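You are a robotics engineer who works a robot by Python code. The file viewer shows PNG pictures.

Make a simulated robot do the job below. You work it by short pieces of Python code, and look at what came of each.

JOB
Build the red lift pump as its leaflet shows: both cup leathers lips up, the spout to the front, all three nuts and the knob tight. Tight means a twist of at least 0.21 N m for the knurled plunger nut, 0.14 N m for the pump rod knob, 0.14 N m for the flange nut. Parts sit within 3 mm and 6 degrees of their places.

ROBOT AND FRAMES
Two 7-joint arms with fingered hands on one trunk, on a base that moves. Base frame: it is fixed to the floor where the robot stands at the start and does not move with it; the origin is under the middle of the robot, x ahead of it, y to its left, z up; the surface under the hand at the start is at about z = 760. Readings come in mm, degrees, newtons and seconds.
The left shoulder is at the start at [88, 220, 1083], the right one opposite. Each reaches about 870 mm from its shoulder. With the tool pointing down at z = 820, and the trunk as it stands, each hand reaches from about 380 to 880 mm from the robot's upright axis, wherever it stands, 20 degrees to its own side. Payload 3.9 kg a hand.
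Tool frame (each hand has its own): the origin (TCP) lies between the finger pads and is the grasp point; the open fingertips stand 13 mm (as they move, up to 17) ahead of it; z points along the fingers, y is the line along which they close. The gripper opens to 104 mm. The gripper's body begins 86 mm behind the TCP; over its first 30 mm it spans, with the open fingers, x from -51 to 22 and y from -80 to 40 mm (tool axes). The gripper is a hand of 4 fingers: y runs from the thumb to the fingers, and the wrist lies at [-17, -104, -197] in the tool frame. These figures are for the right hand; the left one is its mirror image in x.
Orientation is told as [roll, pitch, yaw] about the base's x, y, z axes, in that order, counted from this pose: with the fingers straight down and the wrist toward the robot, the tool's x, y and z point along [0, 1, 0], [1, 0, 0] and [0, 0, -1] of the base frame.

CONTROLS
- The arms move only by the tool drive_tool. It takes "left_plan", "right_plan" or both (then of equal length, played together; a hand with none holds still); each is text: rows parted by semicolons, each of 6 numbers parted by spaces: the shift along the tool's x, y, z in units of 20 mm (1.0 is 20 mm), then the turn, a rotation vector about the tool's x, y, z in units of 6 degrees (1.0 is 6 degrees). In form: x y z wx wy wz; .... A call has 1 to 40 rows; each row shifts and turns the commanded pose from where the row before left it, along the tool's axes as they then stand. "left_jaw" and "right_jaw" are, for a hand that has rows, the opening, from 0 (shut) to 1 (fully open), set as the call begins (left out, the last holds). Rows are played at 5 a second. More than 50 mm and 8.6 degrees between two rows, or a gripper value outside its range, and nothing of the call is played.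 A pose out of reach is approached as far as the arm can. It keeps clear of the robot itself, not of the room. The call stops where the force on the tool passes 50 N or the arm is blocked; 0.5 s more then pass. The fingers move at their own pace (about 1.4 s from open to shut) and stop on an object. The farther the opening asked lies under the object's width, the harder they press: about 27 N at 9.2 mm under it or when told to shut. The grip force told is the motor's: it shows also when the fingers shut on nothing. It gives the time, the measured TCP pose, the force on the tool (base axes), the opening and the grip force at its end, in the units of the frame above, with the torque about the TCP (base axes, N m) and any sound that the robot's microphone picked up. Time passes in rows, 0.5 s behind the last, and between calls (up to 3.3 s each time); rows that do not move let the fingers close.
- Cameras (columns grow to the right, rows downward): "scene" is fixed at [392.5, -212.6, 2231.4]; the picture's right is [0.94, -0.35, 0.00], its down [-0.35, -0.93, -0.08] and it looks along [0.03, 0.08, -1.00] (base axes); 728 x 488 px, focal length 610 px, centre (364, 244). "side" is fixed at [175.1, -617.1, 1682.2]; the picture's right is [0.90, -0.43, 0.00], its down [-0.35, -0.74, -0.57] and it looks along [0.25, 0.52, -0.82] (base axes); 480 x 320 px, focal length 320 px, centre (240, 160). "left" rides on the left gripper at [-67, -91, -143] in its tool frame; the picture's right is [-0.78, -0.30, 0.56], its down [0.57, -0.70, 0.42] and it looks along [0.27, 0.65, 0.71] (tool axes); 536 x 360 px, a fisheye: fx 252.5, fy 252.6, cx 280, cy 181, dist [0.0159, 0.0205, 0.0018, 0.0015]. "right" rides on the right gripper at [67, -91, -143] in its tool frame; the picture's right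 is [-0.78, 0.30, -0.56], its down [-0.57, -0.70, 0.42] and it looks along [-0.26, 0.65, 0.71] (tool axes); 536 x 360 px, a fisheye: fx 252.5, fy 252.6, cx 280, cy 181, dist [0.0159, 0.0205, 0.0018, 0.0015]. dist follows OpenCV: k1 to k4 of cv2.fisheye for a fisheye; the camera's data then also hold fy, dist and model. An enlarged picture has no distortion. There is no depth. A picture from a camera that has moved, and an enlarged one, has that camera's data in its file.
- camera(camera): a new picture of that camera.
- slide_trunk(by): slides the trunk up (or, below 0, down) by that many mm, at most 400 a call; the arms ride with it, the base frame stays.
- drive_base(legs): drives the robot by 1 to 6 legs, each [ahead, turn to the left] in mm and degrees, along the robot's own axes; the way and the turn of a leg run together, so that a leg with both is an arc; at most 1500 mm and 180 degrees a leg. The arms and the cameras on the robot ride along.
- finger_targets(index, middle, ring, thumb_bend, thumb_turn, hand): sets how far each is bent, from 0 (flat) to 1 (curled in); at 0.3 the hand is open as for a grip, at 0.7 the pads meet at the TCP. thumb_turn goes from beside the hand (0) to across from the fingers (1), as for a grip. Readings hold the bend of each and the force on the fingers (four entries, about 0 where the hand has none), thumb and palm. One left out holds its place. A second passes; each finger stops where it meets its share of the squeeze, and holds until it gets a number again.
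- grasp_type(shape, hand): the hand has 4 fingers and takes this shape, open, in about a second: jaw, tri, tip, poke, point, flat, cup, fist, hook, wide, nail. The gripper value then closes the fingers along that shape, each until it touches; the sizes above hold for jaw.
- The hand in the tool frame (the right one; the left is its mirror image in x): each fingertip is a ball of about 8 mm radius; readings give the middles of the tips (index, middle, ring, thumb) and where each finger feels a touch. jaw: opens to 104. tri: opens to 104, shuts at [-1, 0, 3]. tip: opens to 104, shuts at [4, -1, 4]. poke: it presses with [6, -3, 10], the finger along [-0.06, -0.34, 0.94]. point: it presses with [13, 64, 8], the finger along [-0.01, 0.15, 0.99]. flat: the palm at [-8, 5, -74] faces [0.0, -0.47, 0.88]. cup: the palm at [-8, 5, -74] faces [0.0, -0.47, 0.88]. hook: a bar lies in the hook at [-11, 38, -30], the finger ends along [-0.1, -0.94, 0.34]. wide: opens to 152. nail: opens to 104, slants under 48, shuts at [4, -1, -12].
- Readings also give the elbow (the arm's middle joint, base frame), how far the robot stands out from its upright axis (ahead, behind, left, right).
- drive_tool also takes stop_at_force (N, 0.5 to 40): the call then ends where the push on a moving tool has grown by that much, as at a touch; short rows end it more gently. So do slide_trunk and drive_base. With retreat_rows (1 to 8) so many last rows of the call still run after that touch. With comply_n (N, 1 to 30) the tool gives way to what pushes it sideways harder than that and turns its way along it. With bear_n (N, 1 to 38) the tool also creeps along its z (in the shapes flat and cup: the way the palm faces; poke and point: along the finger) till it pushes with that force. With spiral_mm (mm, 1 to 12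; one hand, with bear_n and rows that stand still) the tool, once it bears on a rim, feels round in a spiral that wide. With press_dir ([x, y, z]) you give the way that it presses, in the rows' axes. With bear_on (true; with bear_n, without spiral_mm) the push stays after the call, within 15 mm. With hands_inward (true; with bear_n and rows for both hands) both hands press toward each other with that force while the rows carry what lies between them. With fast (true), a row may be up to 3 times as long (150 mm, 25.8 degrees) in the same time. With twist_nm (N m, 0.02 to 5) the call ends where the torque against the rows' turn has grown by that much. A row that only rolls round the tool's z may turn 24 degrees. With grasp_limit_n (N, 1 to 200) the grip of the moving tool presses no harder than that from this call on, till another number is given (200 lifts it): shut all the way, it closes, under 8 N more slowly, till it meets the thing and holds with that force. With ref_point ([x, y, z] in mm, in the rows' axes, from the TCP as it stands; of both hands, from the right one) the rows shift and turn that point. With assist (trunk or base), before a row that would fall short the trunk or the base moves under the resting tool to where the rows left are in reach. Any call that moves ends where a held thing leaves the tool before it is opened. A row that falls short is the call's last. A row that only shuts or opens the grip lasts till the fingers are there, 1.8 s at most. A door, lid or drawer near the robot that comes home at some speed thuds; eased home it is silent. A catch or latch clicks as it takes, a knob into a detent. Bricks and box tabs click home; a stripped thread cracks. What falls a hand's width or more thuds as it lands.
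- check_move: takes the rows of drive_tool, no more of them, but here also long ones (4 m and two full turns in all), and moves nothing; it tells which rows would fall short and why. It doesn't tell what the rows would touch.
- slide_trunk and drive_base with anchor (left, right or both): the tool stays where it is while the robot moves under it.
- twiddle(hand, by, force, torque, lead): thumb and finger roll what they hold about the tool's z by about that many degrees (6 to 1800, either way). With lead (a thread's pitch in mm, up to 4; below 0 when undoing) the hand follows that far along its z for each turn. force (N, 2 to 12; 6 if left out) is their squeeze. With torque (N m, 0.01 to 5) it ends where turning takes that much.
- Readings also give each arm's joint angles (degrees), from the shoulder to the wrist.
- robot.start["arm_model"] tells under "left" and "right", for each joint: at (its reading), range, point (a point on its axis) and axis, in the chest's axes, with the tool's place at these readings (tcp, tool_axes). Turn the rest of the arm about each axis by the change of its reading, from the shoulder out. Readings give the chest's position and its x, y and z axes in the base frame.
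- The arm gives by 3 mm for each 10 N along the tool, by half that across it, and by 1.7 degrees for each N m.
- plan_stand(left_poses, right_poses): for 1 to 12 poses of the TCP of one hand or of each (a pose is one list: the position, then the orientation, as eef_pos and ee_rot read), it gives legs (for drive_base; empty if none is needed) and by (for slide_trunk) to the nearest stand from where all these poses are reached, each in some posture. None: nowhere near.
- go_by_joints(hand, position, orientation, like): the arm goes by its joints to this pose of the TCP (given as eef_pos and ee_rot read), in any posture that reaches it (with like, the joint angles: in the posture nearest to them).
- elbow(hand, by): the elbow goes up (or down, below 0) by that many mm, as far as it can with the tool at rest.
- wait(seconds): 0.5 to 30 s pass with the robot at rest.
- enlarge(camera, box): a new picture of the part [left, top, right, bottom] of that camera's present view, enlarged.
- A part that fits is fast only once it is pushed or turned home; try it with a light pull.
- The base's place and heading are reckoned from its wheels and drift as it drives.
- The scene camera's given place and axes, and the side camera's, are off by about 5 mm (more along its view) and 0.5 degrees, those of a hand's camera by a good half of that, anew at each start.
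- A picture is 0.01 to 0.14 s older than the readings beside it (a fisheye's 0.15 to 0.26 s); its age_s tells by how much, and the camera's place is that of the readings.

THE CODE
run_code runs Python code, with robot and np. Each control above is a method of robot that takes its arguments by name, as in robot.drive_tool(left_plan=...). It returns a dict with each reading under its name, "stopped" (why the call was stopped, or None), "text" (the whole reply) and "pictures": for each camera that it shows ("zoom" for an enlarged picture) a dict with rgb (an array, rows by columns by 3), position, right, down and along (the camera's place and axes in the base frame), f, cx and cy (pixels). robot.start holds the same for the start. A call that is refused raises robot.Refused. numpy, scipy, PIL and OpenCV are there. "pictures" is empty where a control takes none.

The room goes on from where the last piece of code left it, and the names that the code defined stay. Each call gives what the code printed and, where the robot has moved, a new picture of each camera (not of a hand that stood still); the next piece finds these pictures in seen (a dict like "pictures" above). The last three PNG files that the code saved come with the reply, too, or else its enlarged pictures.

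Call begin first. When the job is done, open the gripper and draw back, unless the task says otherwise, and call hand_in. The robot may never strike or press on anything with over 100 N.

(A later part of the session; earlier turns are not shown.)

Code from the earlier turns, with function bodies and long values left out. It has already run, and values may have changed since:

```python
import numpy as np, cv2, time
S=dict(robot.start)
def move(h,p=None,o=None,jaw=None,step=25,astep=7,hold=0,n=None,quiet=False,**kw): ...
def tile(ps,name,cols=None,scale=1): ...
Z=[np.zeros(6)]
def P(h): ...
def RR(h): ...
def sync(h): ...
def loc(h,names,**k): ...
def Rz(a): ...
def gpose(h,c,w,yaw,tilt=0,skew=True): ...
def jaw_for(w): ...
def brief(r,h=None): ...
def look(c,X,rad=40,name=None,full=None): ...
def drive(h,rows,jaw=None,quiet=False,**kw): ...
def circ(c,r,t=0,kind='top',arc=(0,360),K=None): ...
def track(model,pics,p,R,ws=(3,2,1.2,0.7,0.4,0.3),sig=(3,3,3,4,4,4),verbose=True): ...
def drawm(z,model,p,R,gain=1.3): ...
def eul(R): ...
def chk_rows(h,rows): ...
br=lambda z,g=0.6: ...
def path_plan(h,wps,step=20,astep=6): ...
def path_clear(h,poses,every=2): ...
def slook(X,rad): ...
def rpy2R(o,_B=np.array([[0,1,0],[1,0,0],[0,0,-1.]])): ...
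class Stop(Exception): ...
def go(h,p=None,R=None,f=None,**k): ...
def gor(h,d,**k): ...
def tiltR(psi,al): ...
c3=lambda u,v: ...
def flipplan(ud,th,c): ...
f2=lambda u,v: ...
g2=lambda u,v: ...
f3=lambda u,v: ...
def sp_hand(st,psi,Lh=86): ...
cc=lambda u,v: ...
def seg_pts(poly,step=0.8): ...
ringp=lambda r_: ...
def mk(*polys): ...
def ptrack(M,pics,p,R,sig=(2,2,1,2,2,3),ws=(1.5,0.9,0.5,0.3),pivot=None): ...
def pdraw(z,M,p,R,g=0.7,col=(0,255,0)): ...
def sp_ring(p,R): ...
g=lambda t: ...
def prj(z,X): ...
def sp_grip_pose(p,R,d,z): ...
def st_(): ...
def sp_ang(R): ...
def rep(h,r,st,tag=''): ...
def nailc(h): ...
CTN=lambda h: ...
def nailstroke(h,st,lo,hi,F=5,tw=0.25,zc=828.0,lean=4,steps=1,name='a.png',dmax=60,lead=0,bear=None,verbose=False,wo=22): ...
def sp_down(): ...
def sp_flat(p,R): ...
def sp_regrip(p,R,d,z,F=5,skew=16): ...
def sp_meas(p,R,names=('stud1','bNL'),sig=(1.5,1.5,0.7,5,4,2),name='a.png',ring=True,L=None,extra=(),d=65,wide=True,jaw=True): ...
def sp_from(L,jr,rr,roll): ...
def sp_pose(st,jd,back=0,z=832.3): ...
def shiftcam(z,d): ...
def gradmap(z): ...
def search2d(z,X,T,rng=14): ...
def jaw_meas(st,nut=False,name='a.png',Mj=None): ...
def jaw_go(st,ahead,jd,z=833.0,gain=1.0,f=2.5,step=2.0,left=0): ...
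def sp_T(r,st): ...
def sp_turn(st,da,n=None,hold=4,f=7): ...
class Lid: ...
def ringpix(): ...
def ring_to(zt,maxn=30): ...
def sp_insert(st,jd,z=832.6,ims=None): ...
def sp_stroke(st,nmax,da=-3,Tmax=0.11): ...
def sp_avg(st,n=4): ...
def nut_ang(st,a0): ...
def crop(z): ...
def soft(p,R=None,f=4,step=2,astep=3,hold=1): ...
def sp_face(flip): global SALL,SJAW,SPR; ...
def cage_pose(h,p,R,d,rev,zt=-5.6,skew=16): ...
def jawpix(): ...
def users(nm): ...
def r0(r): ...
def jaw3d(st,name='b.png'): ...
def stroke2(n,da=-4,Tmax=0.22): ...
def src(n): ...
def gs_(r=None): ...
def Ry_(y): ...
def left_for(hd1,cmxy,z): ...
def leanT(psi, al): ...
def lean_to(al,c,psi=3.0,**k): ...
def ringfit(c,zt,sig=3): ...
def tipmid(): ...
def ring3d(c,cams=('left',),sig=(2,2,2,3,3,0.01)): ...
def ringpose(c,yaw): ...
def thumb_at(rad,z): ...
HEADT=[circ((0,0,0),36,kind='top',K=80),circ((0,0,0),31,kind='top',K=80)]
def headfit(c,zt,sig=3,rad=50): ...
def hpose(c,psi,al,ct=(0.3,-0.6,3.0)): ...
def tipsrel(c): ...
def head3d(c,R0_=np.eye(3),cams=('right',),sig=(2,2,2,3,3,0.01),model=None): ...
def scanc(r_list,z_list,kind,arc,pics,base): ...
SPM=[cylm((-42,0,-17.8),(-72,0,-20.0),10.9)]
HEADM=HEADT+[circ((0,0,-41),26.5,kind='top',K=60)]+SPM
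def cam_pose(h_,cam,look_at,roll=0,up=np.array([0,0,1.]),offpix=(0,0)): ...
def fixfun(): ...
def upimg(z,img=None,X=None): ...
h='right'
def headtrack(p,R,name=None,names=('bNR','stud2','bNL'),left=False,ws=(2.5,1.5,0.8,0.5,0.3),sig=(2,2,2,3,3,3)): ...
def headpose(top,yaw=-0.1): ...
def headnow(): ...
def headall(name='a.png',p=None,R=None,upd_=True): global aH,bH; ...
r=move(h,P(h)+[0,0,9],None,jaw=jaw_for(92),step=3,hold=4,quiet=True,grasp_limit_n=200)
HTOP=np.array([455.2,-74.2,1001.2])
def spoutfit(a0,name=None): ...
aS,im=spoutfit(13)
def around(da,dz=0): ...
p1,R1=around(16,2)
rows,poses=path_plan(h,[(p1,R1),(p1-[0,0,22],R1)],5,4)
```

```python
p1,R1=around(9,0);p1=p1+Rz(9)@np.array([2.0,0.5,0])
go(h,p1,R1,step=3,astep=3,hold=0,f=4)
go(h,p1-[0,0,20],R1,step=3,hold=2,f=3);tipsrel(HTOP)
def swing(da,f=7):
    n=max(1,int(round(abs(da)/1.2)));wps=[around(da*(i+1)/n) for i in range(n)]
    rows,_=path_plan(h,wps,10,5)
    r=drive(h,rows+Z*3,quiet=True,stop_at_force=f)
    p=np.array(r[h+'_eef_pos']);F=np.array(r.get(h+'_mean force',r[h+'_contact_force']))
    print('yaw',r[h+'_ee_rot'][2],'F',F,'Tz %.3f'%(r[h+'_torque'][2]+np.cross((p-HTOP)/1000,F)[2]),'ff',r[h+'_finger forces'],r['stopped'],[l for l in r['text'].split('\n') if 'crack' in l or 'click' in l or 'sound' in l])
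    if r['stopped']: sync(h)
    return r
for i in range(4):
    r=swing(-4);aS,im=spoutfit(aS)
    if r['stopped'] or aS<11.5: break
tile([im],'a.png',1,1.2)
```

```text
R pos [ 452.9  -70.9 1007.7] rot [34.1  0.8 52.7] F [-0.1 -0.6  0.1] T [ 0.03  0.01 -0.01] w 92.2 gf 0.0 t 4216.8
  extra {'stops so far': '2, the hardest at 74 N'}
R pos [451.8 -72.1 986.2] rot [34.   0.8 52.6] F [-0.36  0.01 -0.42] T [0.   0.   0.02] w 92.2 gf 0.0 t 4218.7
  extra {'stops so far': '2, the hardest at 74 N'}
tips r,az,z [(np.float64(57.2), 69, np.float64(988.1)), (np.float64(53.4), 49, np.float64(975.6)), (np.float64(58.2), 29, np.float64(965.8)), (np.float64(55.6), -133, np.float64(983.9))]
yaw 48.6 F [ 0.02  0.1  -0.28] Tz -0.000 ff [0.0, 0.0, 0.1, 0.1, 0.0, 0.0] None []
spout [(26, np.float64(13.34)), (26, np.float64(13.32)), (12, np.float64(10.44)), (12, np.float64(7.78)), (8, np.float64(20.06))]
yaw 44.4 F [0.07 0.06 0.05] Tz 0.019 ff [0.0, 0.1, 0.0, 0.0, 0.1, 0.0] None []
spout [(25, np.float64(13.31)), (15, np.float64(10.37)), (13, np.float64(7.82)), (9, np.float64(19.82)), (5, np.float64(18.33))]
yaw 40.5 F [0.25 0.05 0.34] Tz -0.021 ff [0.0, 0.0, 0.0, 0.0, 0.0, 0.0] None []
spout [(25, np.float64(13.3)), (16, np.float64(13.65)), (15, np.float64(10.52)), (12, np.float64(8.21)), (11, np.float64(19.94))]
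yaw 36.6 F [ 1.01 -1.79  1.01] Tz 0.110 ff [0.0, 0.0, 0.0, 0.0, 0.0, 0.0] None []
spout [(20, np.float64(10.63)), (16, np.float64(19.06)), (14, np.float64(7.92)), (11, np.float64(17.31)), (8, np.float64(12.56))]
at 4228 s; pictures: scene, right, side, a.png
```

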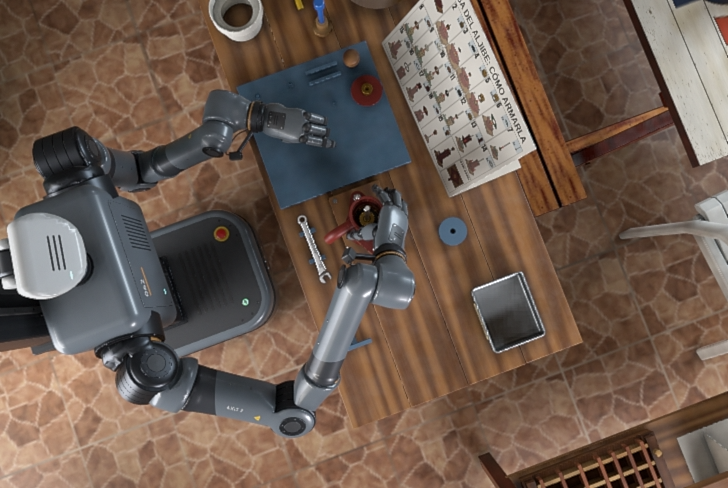

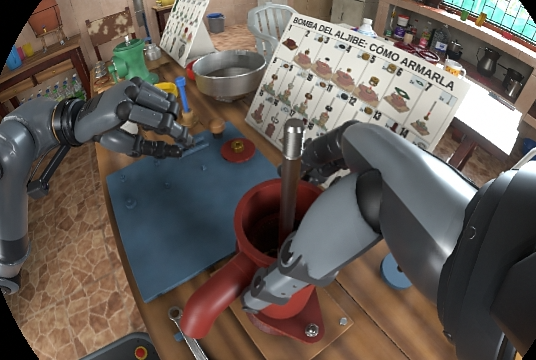

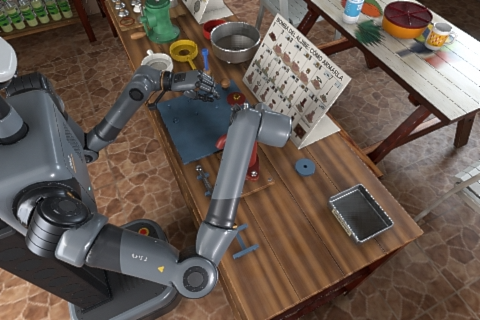

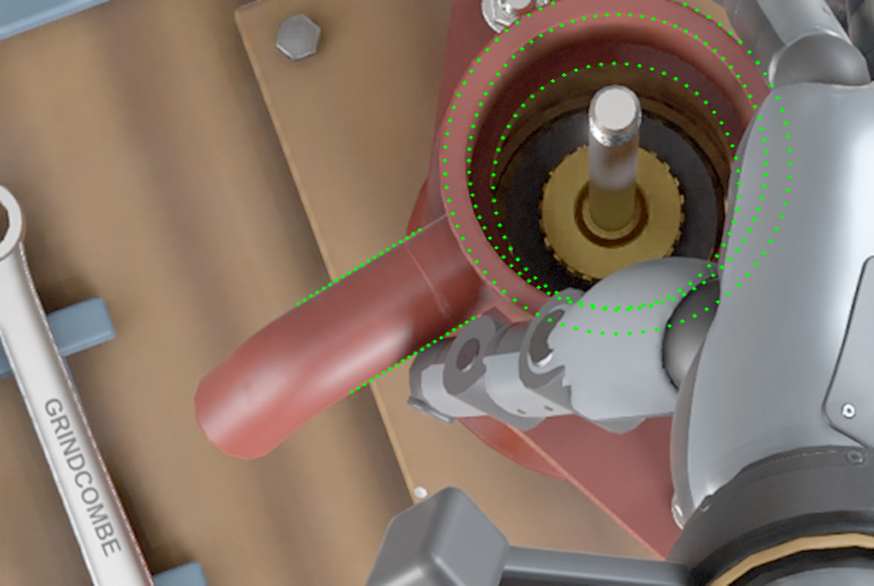

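```python
def headyaw(a0):
    z=slook(HTOP+Rz(a0)@[-30,0,-10],66);res=[]
    for d in (0,-2.5,2.5):
        q,R=track(HEADT+SPM,[z],HTOP,Rz(a0+d),sig=(0.8,0.8,0.01,0.01,0.01,3),ws=(1.5,0.9,0.5,0.35),verbose=False);res.append((LASTINL,round(eul(R)[2],2),q))
    res.sort(key=lambda t:-t[0]);print('head',[(t[0],t[1]) for t in res],res[0][2])
    return res[0][1],res[0][2],drawm(br(z,0.7),HEADM,res[0][2],Rz(res[0][1]))
for i in range(5):
    da=-min(4,max(1.0,aS-0.2))
    r=swing(da);aS,qH,im=headyaw(aS+da)
    if r['stopped'] or aS<0.9: break
tile([im],'a.png',1,1.2)
```

```text
yaw 32.5 F [ 1.44 -1.59  1.2 ] Tz 0.079 ff [0.0, 0.0, 0.1, 0.0, 0.1, 0.0] None []
head [(81, np.float64(7.07)), (74, np.float64(4.15)), (68, np.float64(9.03))] [ 454.41  -74.08 1001.2 ]
yaw 28.6 F [ 0.8  -2.24  1.23] Tz 0.162 ff [0.1, 0.0, 0.1, 0.0, 0.1, 0.0] None []
head [(82, np.float64(2.8)), (79, np.float64(0.01)), (69, np.float64(5.36))] [ 454.17  -74.19 1001.2 ]
yaw 26.0 F [ 0.47 -1.31  1.11] Tz 0.032 ff [0.1, 0.0, 0.1, 0.0, 0.0, 0.1] None []
head [(82, np.float64(1.12)), (81, np.float64(1.12)), (80, np.float64(-2.11))] [ 454.03  -74.27 1001.2 ]
yaw 25.0 F [ 0.84 -1.79  1.24] Tz 0.132 ff [0.0, 0.1, 0.0, 0.0, 0.1, 0.1] None []
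head [(89, np.float64(-2.42)), (80, np.float64(1.1)), (78, np.float64(1.1))] [ 454.09  -74.29 1001.2 ]
at 4242 s; pictures: scene, right, side, a.png
```

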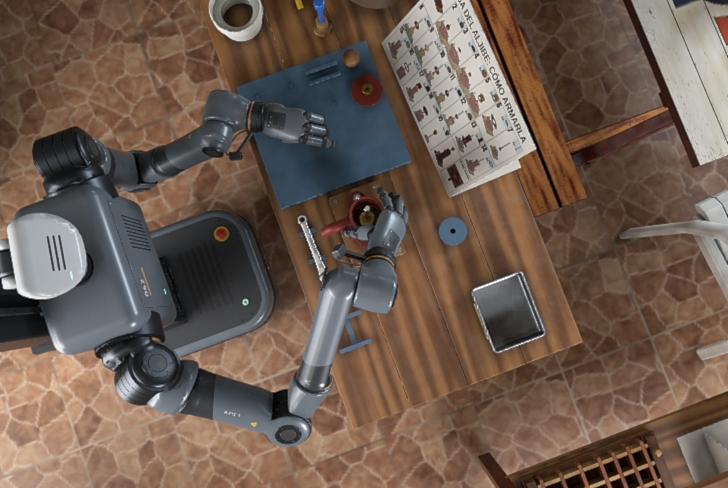

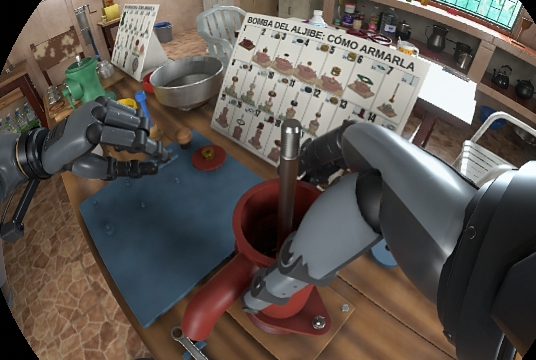

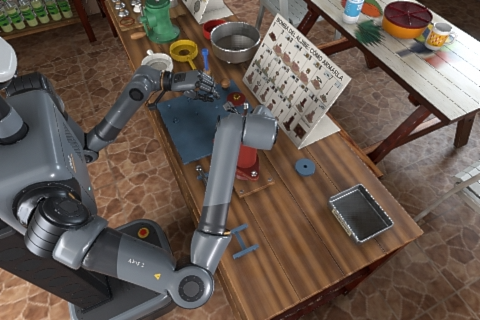

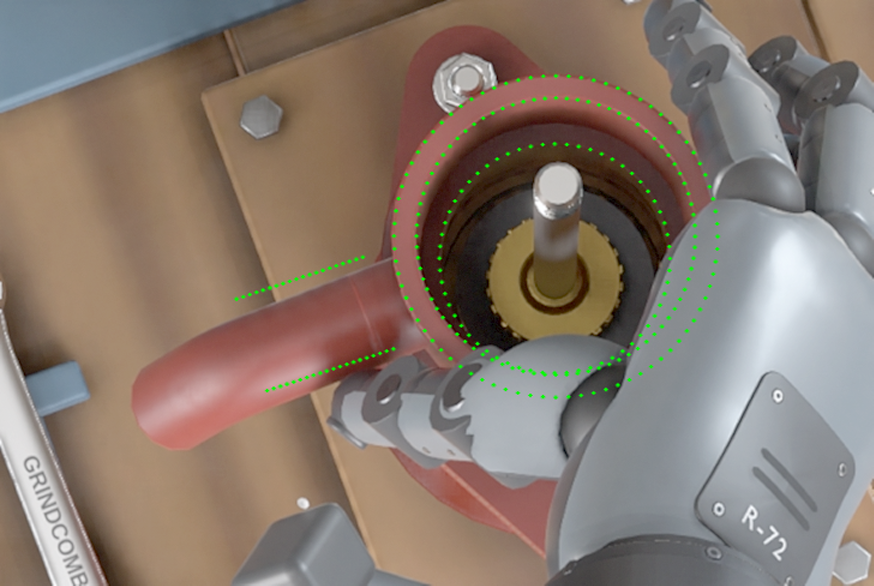

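```python
r=swing(+10)
gor(h,(0,0,40),step=5,hold=0,f=4)
away=-rpy2R([0,0,S[h+'_ee_rot'][2]])[:,0]
go(h,P(h)+away*60+[0,0,5],step=10,hold=0,f=5)
go(h,np.array([470,-290,1060.]),tiltR(20,-15) if (tiltR(20,-15)@[0,0,-1])[1]<0 else tiltR(20,15),step=15,hold=1)
aS,qH,im=headyaw(1.0)
LL=loc('left',['stud1','bNL','bFL','bNR'],verbose=False);zl=LL.look(qH+[-10,0,-35],62)
tile([im,upimg(br(zl,0.7),X=qH+[0,0,-40])],'a.png',2,1.1)
```

```text
yaw 35.2 F [ 0.    0.3  -0.01] Tz -0.031 ff [0.0, 0.1, 0.0, 0.1, 0.0, 0.0] None []
R pos [ 452.2  -70.  1027.6] rot [33.9  0.7 35. ] F [ 0.3 -0.2  0.5] T [ 0.03  0.02 -0.01] w 92.3 gf 0.1 t 4246.6
  extra {'stops so far': '2, the hardest at 74 N'}
R pos [ 486.8 -119.3 1032.1] rot [33.9  0.7 35. ] F [ 0.7 -0.3  0.7] T [-0.02 -0.01 -0.01] w 92.3 gf 0.0 t 4249.5
  extra {'stops so far': '2, the hardest at 74 N'}
R pos [ 467.8 -290.5 1060.8] rot [14.8  0.1 19.9] F [-0.7 -1.2 -0.7] T [-0.01  0.03  0.  ] w 92.3 gf 0.1 t 4252.6
  extra {'stops so far': '2, the hardest at 74 N'}
head [(126, np.float64(1.14)), (126, np.float64(1.15)), (116, np.float64(-1.88))] [ 454.07  -74.17 1001.2 ]
at 4253 s; pictures: scene, right, side, a.png
```

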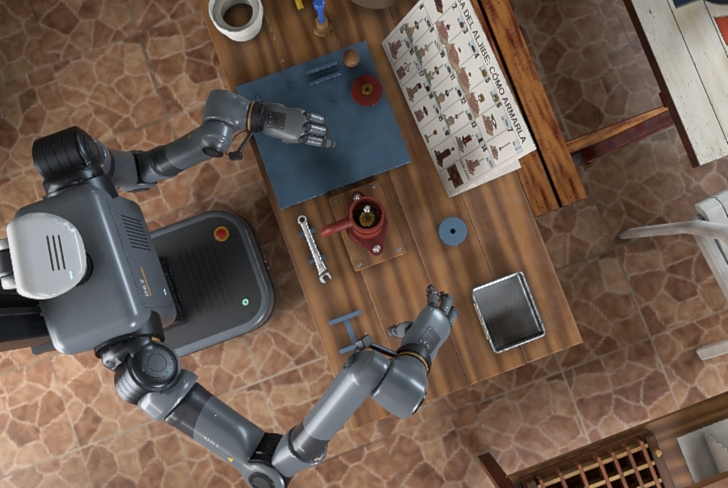

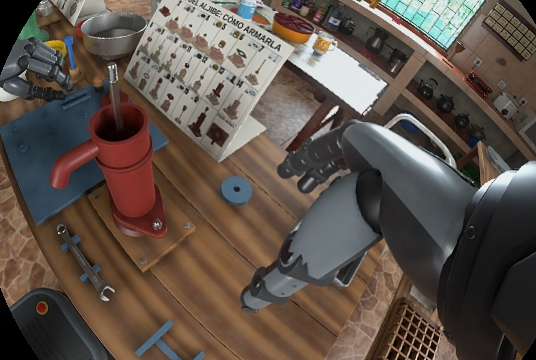

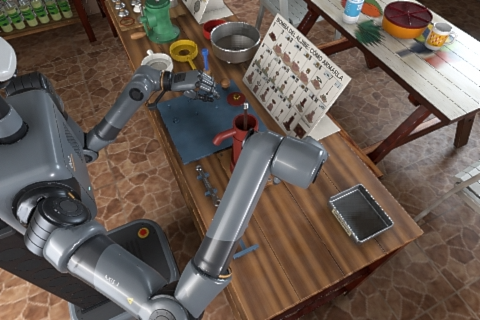

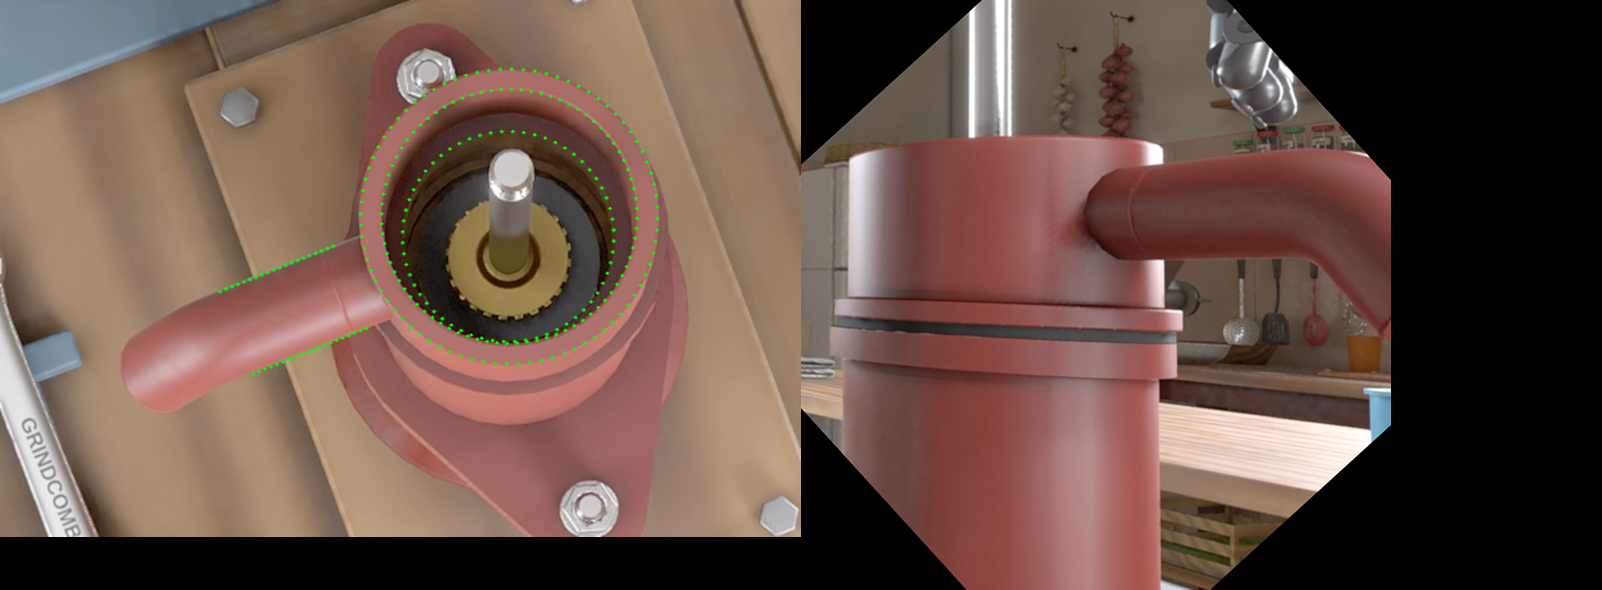

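```python
h='left'
wps=[(np.array([420,190,900.]),rpy2R([5,-30,-15])),(np.array([470,215,835.]),rpy2R([0,-30,0]))]
rows,poses=path_plan(h,wps,15,5);path_clear(h,poses,3);print(chk_rows(h,rows))
r=drive(h,rows+Z,quiet=True);brief(r,h)
LID=np.array([570.5,235.5,785.]);KN=np.array([560,317,795.])
zl=look('left',LID,48);zk=look('left',KN,35);zs=slook(LID,48);zs2=slook(KN,35)
tile([upimg(br(zl,0.7),X=LID),upimg(br(zk,0.7),X=KN),br(zs,0.7),br(zs2,0.7)],'a.png',2,1)
```

```text
0 [ -0.   4. -10. 138.  21. -55. -20.] 0.0 [(153, 'fore', 'table'), (167, 'neck', 'table')]
3 [ -0.   1. -10. 139.  10. -63. -13.] 0.0 [(160, 'fore', 'table'), (163, 'neck', 'table')]
6 [  1.  -1.  -9. 137.   1. -71.  -7.] 0.0 [(159, 'neck', 'table'), (162, 'fore', 'table')]
9 [  0.  -4.  -8. 130.  -4. -63.  -3.] 0.0 [(126, 'neck', 'table'), (134, 'palm', 'table')]
12 [  1.  -7.  -6. 122. -10. -56.   1.] 0.0 [(93, 'neck', 'table'), (101, 'palm', 'table')]
every row is in reach
left fingertips at the last pose, as now bent (base frame): [[485.0, 207.0, 840.0], [444.0, 226.0, 873.0], [436.0, 245.0, 878.0], [455.0, 215.0, 823.0]]
L pos [468.7 213.2 835.7] rot [ -0.3 -30.1   0.3] F [ 0.5  0.5 -0.1] T [ 0.   -0.01  0.01] w 20.6 gf 0.2 t 4256.2
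  extra {'stops so far': '2, the hardest at 74 N'}
at 4257 s; pictures: scene, left, side, a.png
```

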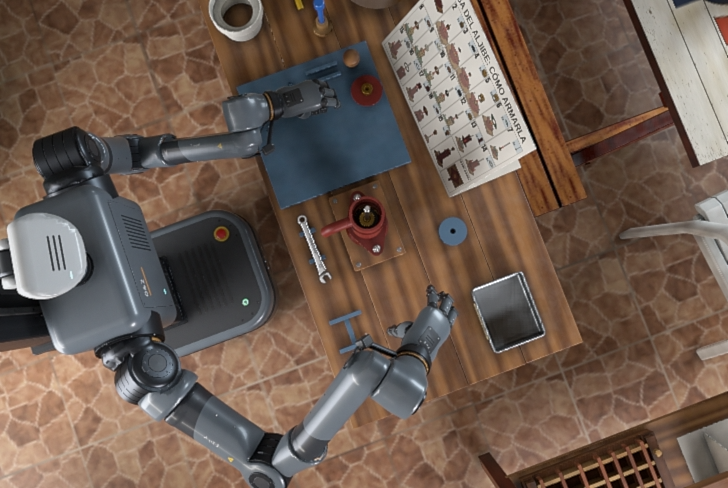

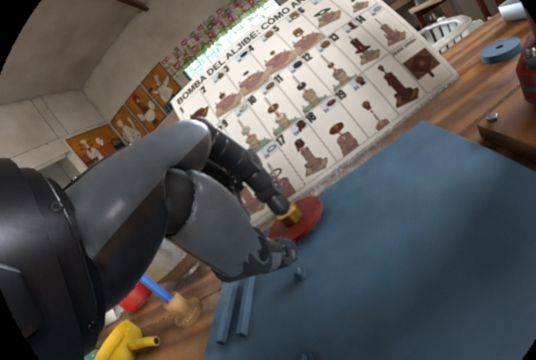

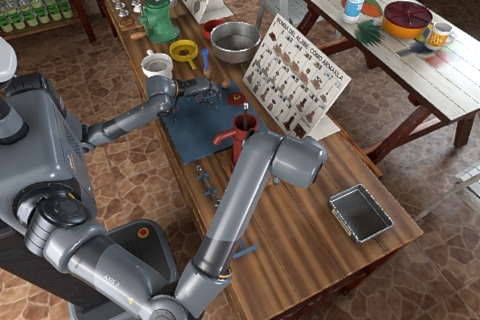

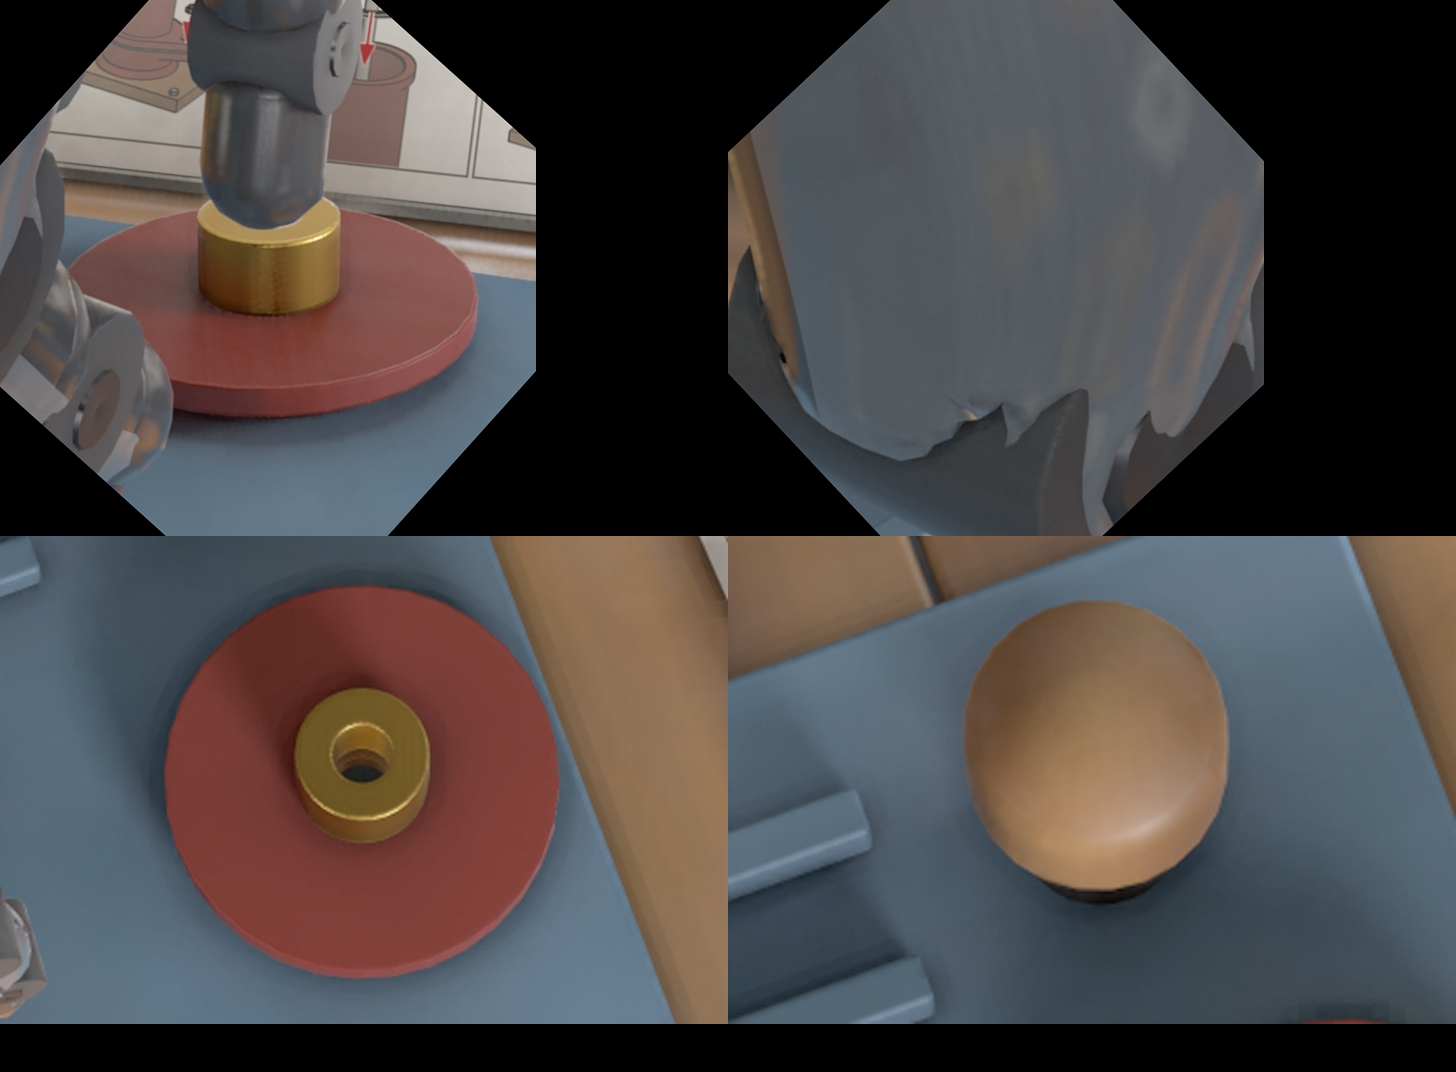

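```python
zl=look('left',LID,48)
best=[]
for dz in (-12,-13,-14,-15):
    m=[circ((0,0,0),12.9,kind='top',K=50),circ((0,0,0),6.0,kind='top',K=30),circ((0,0,dz),38.3,kind='top',K=90),circ((0,0,dz),13,kind='near',K=30)]
    q,R_=track(m,[zl,zs],np.array([570.3,235.0,794.]),np.eye(3),sig=(2,2,3,0.01,0.01,0.01),verbose=False);best.append((LASTINL,dz,q));print(dz,q,LASTINL)
_,dzL,qL=max(best,key=lambda t:t[0])
LIDM=[circ((0,0,0),12.9,kind='top',K=50),circ((0,0,0),6.0,kind='top',K=30),circ((0,0,dzL),38.3,kind='top',K=90),circ((0,0,dzL),13,kind='near',K=30),circ((0,0,dzL-5),38.3,kind='near',K=50)]
tile([upimg(zl,drawm(br(zl,0.7),LIDM,qL,np.eye(3)),X=LID),drawm(br(zs,0.7),LIDM,qL,np.eye(3))],'a.png',2,1.1)
print(S['left_eef_pos'],[k for k in S if 'chest' in k or 'trunk' in k])
cB=qL+[0,0,-4.5]
for yaw0,yaw1,tl in ((0,-15,30),(10,-15,30),(20,-15,30)):
    print(yaw0)
    pa,Ra=gpose(h,cB,24,yaw0,tl)
    wps=[(pa+[0,0,70],Ra),(pa,Ra),(pa+[0,0,120],Ra),gpose(h,np.array([470,100,1080.]),24,-5,tl),gpose(h,np.array([455,20,1115.]),24,yaw1,tl),gpose(h,np.array([455,-73.5,1115.]),24,yaw1,tl),gpose(h,np.array([455,-73.5,1016.]),24,yaw1,tl)]
    rows,poses=path_plan(h,wps,35,8);path_clear(h,poses,4);print(chk_rows(h,rows).split('\n')[0])
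```

```text
-12 [570.17 235.44 791.92] 199
-13 [570.08 235.34 792.91] 197
-14 [570.18 235.48 793.75] 191
-15 [570.16 235.39 794.7 ] 199
[468.7, 213.4, 835.6] ['trunk travel left (down, up)', 'chest position', 'chest axes']
0
0 [  6.  14. -10. 120.  -1. -63.  24.] 0.0 [(106, 'neck', 'table'), (110, 'fore', 'table')]
4 [ 30.  15.   4.  98.  23. -82.  30.] 0.0 [(90, 'palm', 'bottle'), (96, 'fore', 'table')]
8 [ 32.  15.   6.  87.  28. -80.  29.] 0.0 [(69, 'neck', 'bottle'), (73, 'palm', 'bottle')]
12 [ 41.  17.   7.  95.  29. -95.  36.] 0.0 [(93, 'upper', 'table'), (109, 'fore', 'table')]
16 [  48.   13.    3.  107.   28. -111.   46.] 0.0 [(100, 'upper', 'table'), (116, 'fore', 'table')]
20 [  59.   19.   -7.  109.   44. -113.   61.] 0.0 [(144, 'upper', 'table'), (160, 'fore', 'table')]
24 [  68.   10.  -18.  100.   40. -108.   68.] 0.0 [(85, 'palm', 'rod'), (127, 'neck', 'rod')]
27 [  54.   11.  -24.  107.   34. -100.   66.] 0.0 [(24, 'palm', 'rod'), (59, 'neck', 'rod')]
every row is in reach
10
0 [  6.  13. -11. 119.  -4. -63.  26.] 0.0 [(105, 'neck', 'table'), (110, 'fore', 'table')]
4 [ 28.  11.   4. 100.  14. -82.  36.] 0.0 [(89, 'palm', 'bottle'), (94, 'fore', 'table')]
8 [ 31.  10.   6.  91.  17. -80.  38.] 0.0 [(78, 'palm', 'bottle'), (81, 'palm', 'table')]
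12 [ 40.  12.   7.  98.  19. -95.  42.] 0.0 [(89, 'upper', 'table'), (105, 'fore', 'table')]
16 [  49.    9.    4.  108.   22. -112.   46.] 0.0 [(98, 'upper', 'table'), (114, 'fore', 'table')]
20 [  59.   19.   -7.  109.   44. -113.   61.] 0.0 [(144, 'upper', 'table'), (160, 'fore', 'table')]
24 [  68.   10.  -18.  100.   40. -108.   68.] 0.0 [(85, 'palm', 'rod'), (127, 'neck', 'rod')]
27 [  54.   11.  -24.  107.   34. -100.   66.] 0.0 [(24, 'palm', 'rod'), (59, 'neck', 'rod')]
every row is in reach
20
0 [  5.  12. -11. 120.  -7. -61.  26.] 0.0 [(103, 'neck', 'table'), (110, 'fore', 'table')]
4 [ 24.   7.   1. 105.   2. -79.  40.] 0.0 [(95, 'fore', 'table'), (96, 'palm', 'bottle')]
8 [ 27.   5.   6.  90.   5. -75.  46.] 0.0 [(51, 'palm', 'table'), (73, 'fore', 'table')]
12 [ 38.   8.   8.  96.   7. -91.  48.] 0.0 [(87, 'upper', 'table'), (101, 'fore', 'table')]
16 [  46.    5.    6.  106.   13. -109.   45.] 0.0 [(91, 'upper', 'table'), (107, 'fore', 'table')]
20 [  56.   20.   -6.  111.   42. -113.   61.] 0.0 [(134, 'upper', 'table'), (150, 'fore', 'table')]
24 [  66.   13.  -15.  103.   42. -110.   66.] 0.0 [(102, 'palm', 'rod'), (143, 'neck', 'rod')]
28 [  54.   11.  -24.  107.   34. -100.   66.] 0.0 [(24, 'palm', 'rod'), (59, 'neck', 'rod')]
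every row is in reach
at 4257 s; pictures: scene, side, a.png
```

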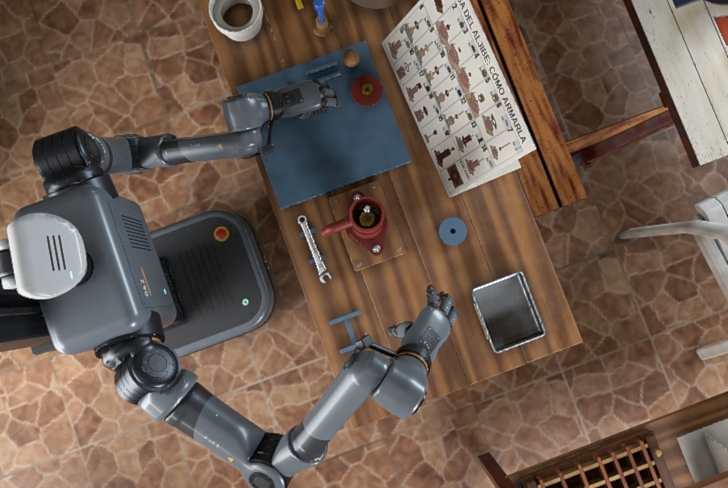

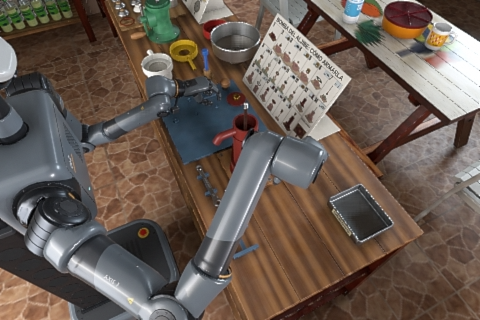

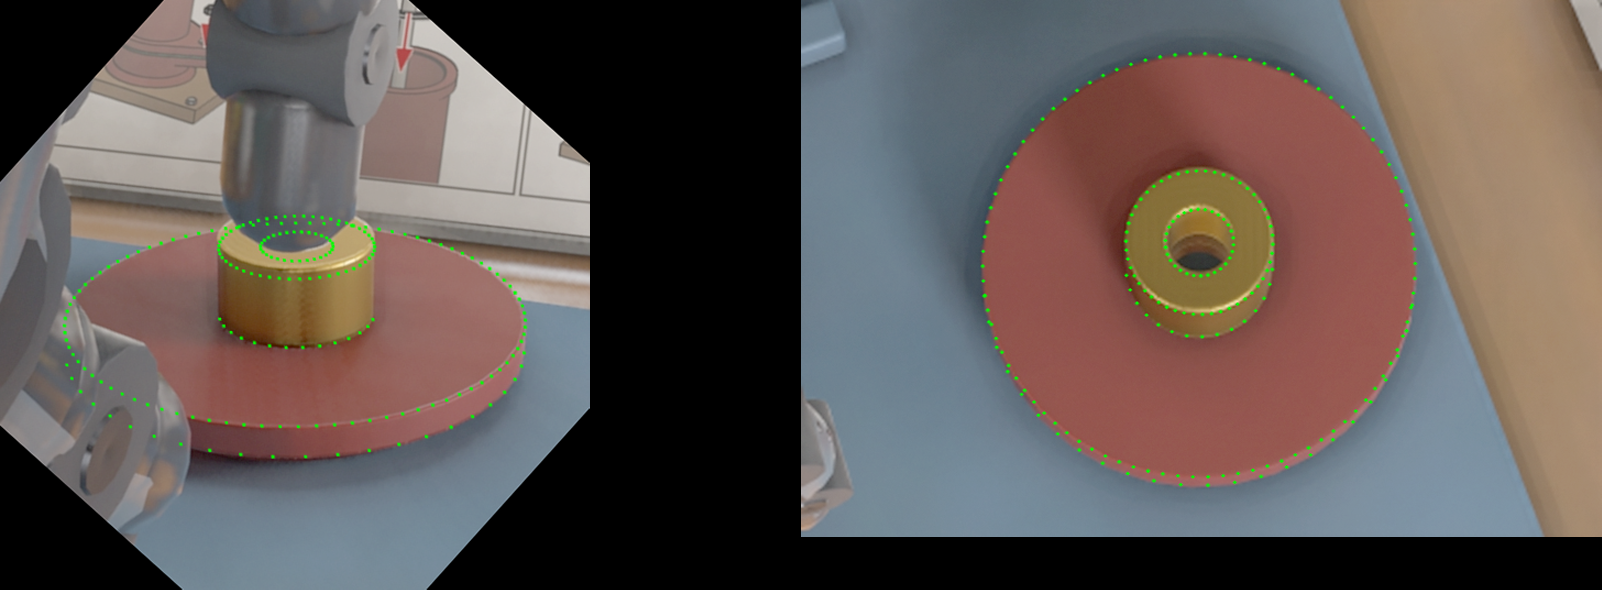

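```python
dzL=-14;qL=np.array([570.18,235.48,793.8])
LIDM=[circ((0,0,0),12.9,kind='top',K=50),circ((0,0,0),6.0,kind='top',K=30),circ((0,0,dzL),38.3,kind='top',K=90),circ((0,0,dzL),13,kind='near',K=30),circ((0,0,dzL-5),38.3,kind='near',K=50)]
cB=qL+[0,0,-4.5]
pa,Ra=gpose(h,cB,23,-35,28)
wps=[(P(h)+[0,0,60],RR(h)),(pa+[0,0,70],Ra),(pa,Ra)]
rows,poses=path_plan(h,wps,25,6);path_clear(h,poses,3);print(chk_rows(h,rows))
for t in ([39,-10,-50],[39,45,-50],[20,30,-37],[0,-45,-50],[-67,-91,-143],[51,40,-86],[51,-80,-116]): print(t,np.round(pa+Ra@t))
```

```text
0 [  3.  14. -14. 124.  -8. -59.  23.] 0.0 [(113, 'neck', 'table'), (121, 'palm', 'table')]
3 [ 11.  17.  -9. 125.   4. -70.  20.] 0.0 [(131, 'fore', 'table'), (158, 'neck', 'table')]
6 [ 23.  20.  -0. 111.  29. -79.  13.] 0.0 [(112, 'fore', 'table'), (126, 'upper', 'table')]
9 [ 37.  23.   4.  89.  46. -87.   5.] 0.0 [(84, 'neck', 'bottle'), (92, 'palm', 'bottle')]
12 [ 47.  25.   4.  65.  54. -88.  -5.] 0.0 [(50, 'neck', 'bottle'), (59, 'palm', 'bottle')]
14 [ 45.  24.   3.  61.  54. -84.  -9.] 0.0 [(20, 'wrist', 'bottle'), (23, 'neck', 'bottle')]
every row is in reach
left fingertips at the last pose, as now bent (base frame): [[585.0, 227.0, 789.0], [585.0, 270.0, 826.0], [589.0, 290.0, 824.0], [555.0, 247.0, 789.0]]
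[39, -10, -50] [588. 297. 817.]
[39, 45, -50] [638. 276. 813.]
[20, 30, -37] [616. 261. 811.]
[0, -45, -50] [544. 277. 838.]
[-67, -91, -143] [503. 276. 955.]
[51, 40, -86] [646. 303. 840.]
[51, -80, -116] [542. 360. 876.]
at 4257 s; pictures: scene, side
```

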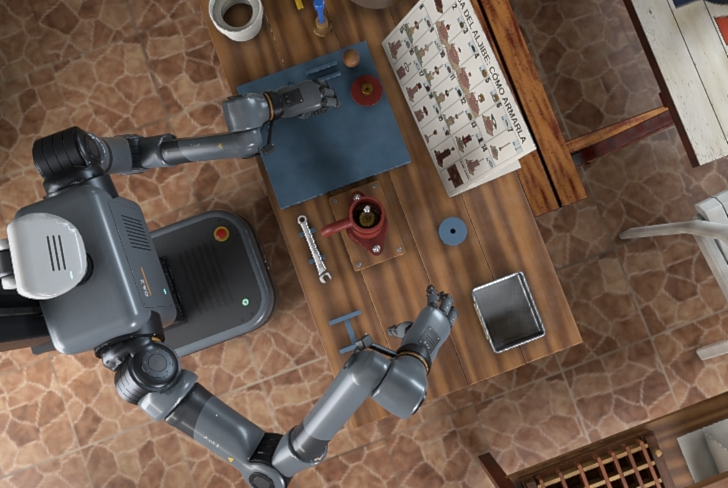

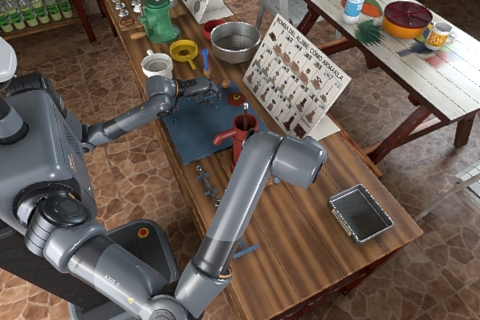

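```python
pa,Ra=gpose(h,cB,23,-32,25)
r=drive(h,Z*4,jaw=jaw_for(40),grasp_limit_n=200,quiet=True)
wps=[(P(h)+[0,0,60],RR(h)),(pa+[0,0,70],Ra),(pa,Ra)]
rows,poses=path_plan(h,wps,25,6);path_clear(h,poses,4)
go(h,wps[0][0],step=20,hold=0);go(h,wps[1][0],Ra,step=15,astep=5,hold=0)
go(h,pa+[0,0,14],Ra,step=5,hold=2,f=4);tipmid()
zs=slook(np.array([550,310,830.]),130);zd=look('side',np.array([550,310,850.]),140);zl=look('left',cB,50)
tile([br(zs,0.8),br(zd,0.8),br(zl,0.7)],'a.png',2,0.95)
```

```text
0 [  3.  14. -14. 124.  -8. -59.  23.] 0.0 [(113, 'neck', 'table'), (121, 'palm', 'table')]
4 [ 16.  18.  -6. 120.  13. -74.  18.] 0.0 [(123, 'fore', 'table'), (148, 'palm', 'bottle')]
8 [ 34.  23.   3.  94.  41. -86.   7.] 0.0 [(94, 'neck', 'bottle'), (101, 'palm', 'bottle')]
12 [ 43.  23.   3.  69.  50. -85.  -3.] 0.0 [(44, 'neck', 'bottle'), (49, 'wrist', 'bottle')]
13 [ 42.  23.   3.  67.  50. -82.  -5.] 0.0 [(29, 'wrist', 'bottle'), (31, 'neck', 'bottle')]
L pos [470.1 214.  895.1] rot [ -0.3 -30.1   0.2] F [ 0.5  0.  -0.8] T [0.02 0.01 0.01] w 39.6 gf 0.0 t 4259.1
  extra {'stops so far': '2, the hardest at 74 N'}
L pos [572.3 241.2 859.9] rot [-24.8   4.2 -19.1] F [-0.3  0.9 -0.2] T [0.   0.   0.03] w 39.6 gf 0.0 t 4261.4
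  extra {'stops so far': '2, the hardest at 74 N'}
L pos [572.2 241.8 806.1] rot [-24.7   4.  -18.9] F [ 0.38 -0.25  0.29] T [-0.04  0.04  0.01] w 39.6 gf 0.1 t 4264.4
  extra {'stops so far': '2, the hardest at 74 N'}
tips [[594.8, 224.2, 804.8], [544.2, 249.4, 805.7]] mid [569.5 236.8 805.2]
at 4265 s; pictures: scene, left, side, a.png
```

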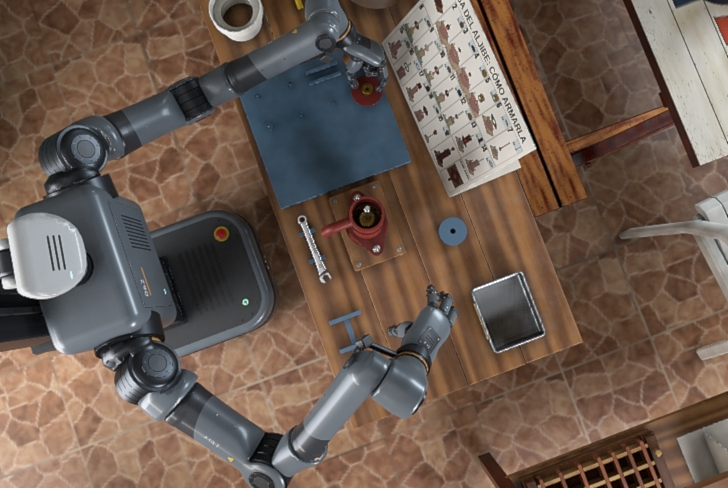

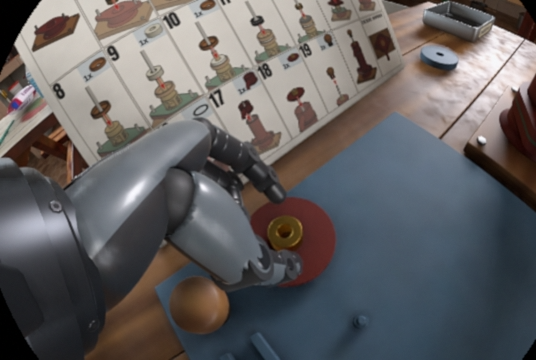

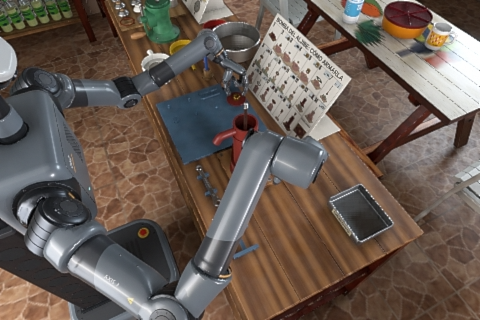

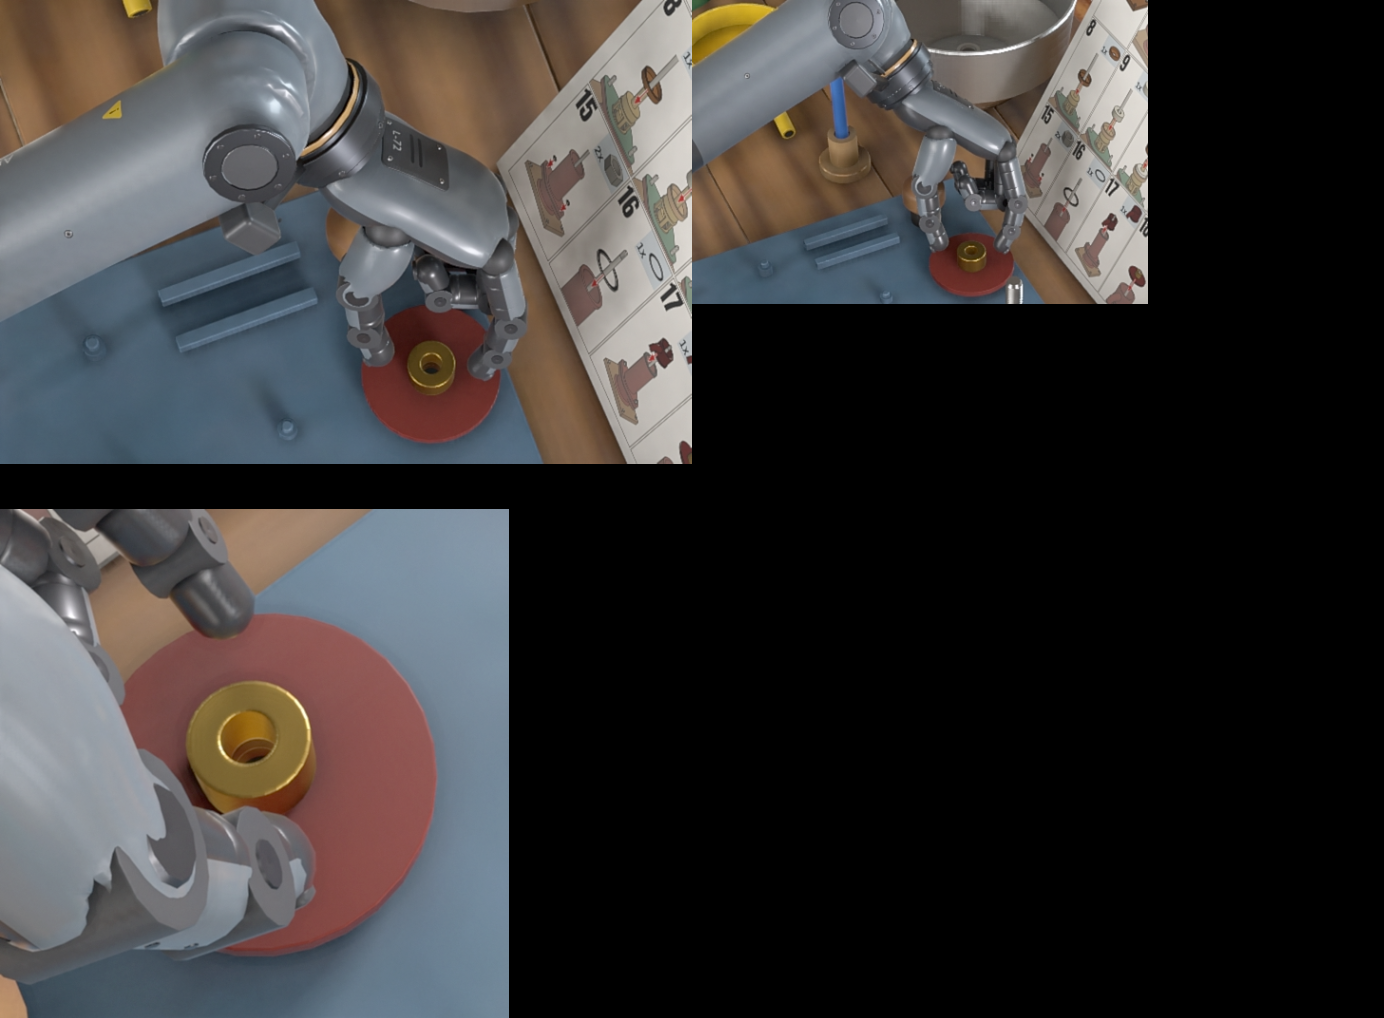

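```python
r=drive(h,Z*3,jaw=jaw_for(32),grasp_limit_n=200,quiet=True)
try: go(h,pa+[0.3,-0.5,-2.5],Ra,step=2,hold=2,f=2.5)
except Stop as e: sync(h)
gs_();m_=tipmid()
zs=slook(cB,45);zl=look('left',cB,35);zd=look('side',cB,50)
tile([br(zs,0.8),br(zl,0.7),br(zd,0.8)],'a.png',2,0.95)
```

```text
L pos [573.1 240.3 793.4] rot [-24.8   3.5 -18.9] F [-0.2 -0.9  0.7] T [0.   0.04 0.02] w 31.6 gf 0.1 t 4268.4
   touch [None, None, None, [5.8, -27.0, 12.1]] ff [0.1, 0.0, 0.0, 0.1, 0.7]
  STOPPED: stopped in row 9 (left hand): the force on the tool changed by as much as was asked; the commanded pose now li
  extra {'stops so far': '2, the hardest at 74 N'}
    [573.1, 240.3, 793.4] [-24.8, 3.5, -18.9] w 31.6 ff [0.1, 0.0, 0.0, 0.1, 0.7, 0.1] [None, None, None, [5.8, -27.0, 12.1]]
tips [[591.1, 223.8, 792.3], [548.8, 247.1, 792.4]] mid [569.9 235.4 792.3]
at 4269 s; pictures: scene, left, side, a.png
```

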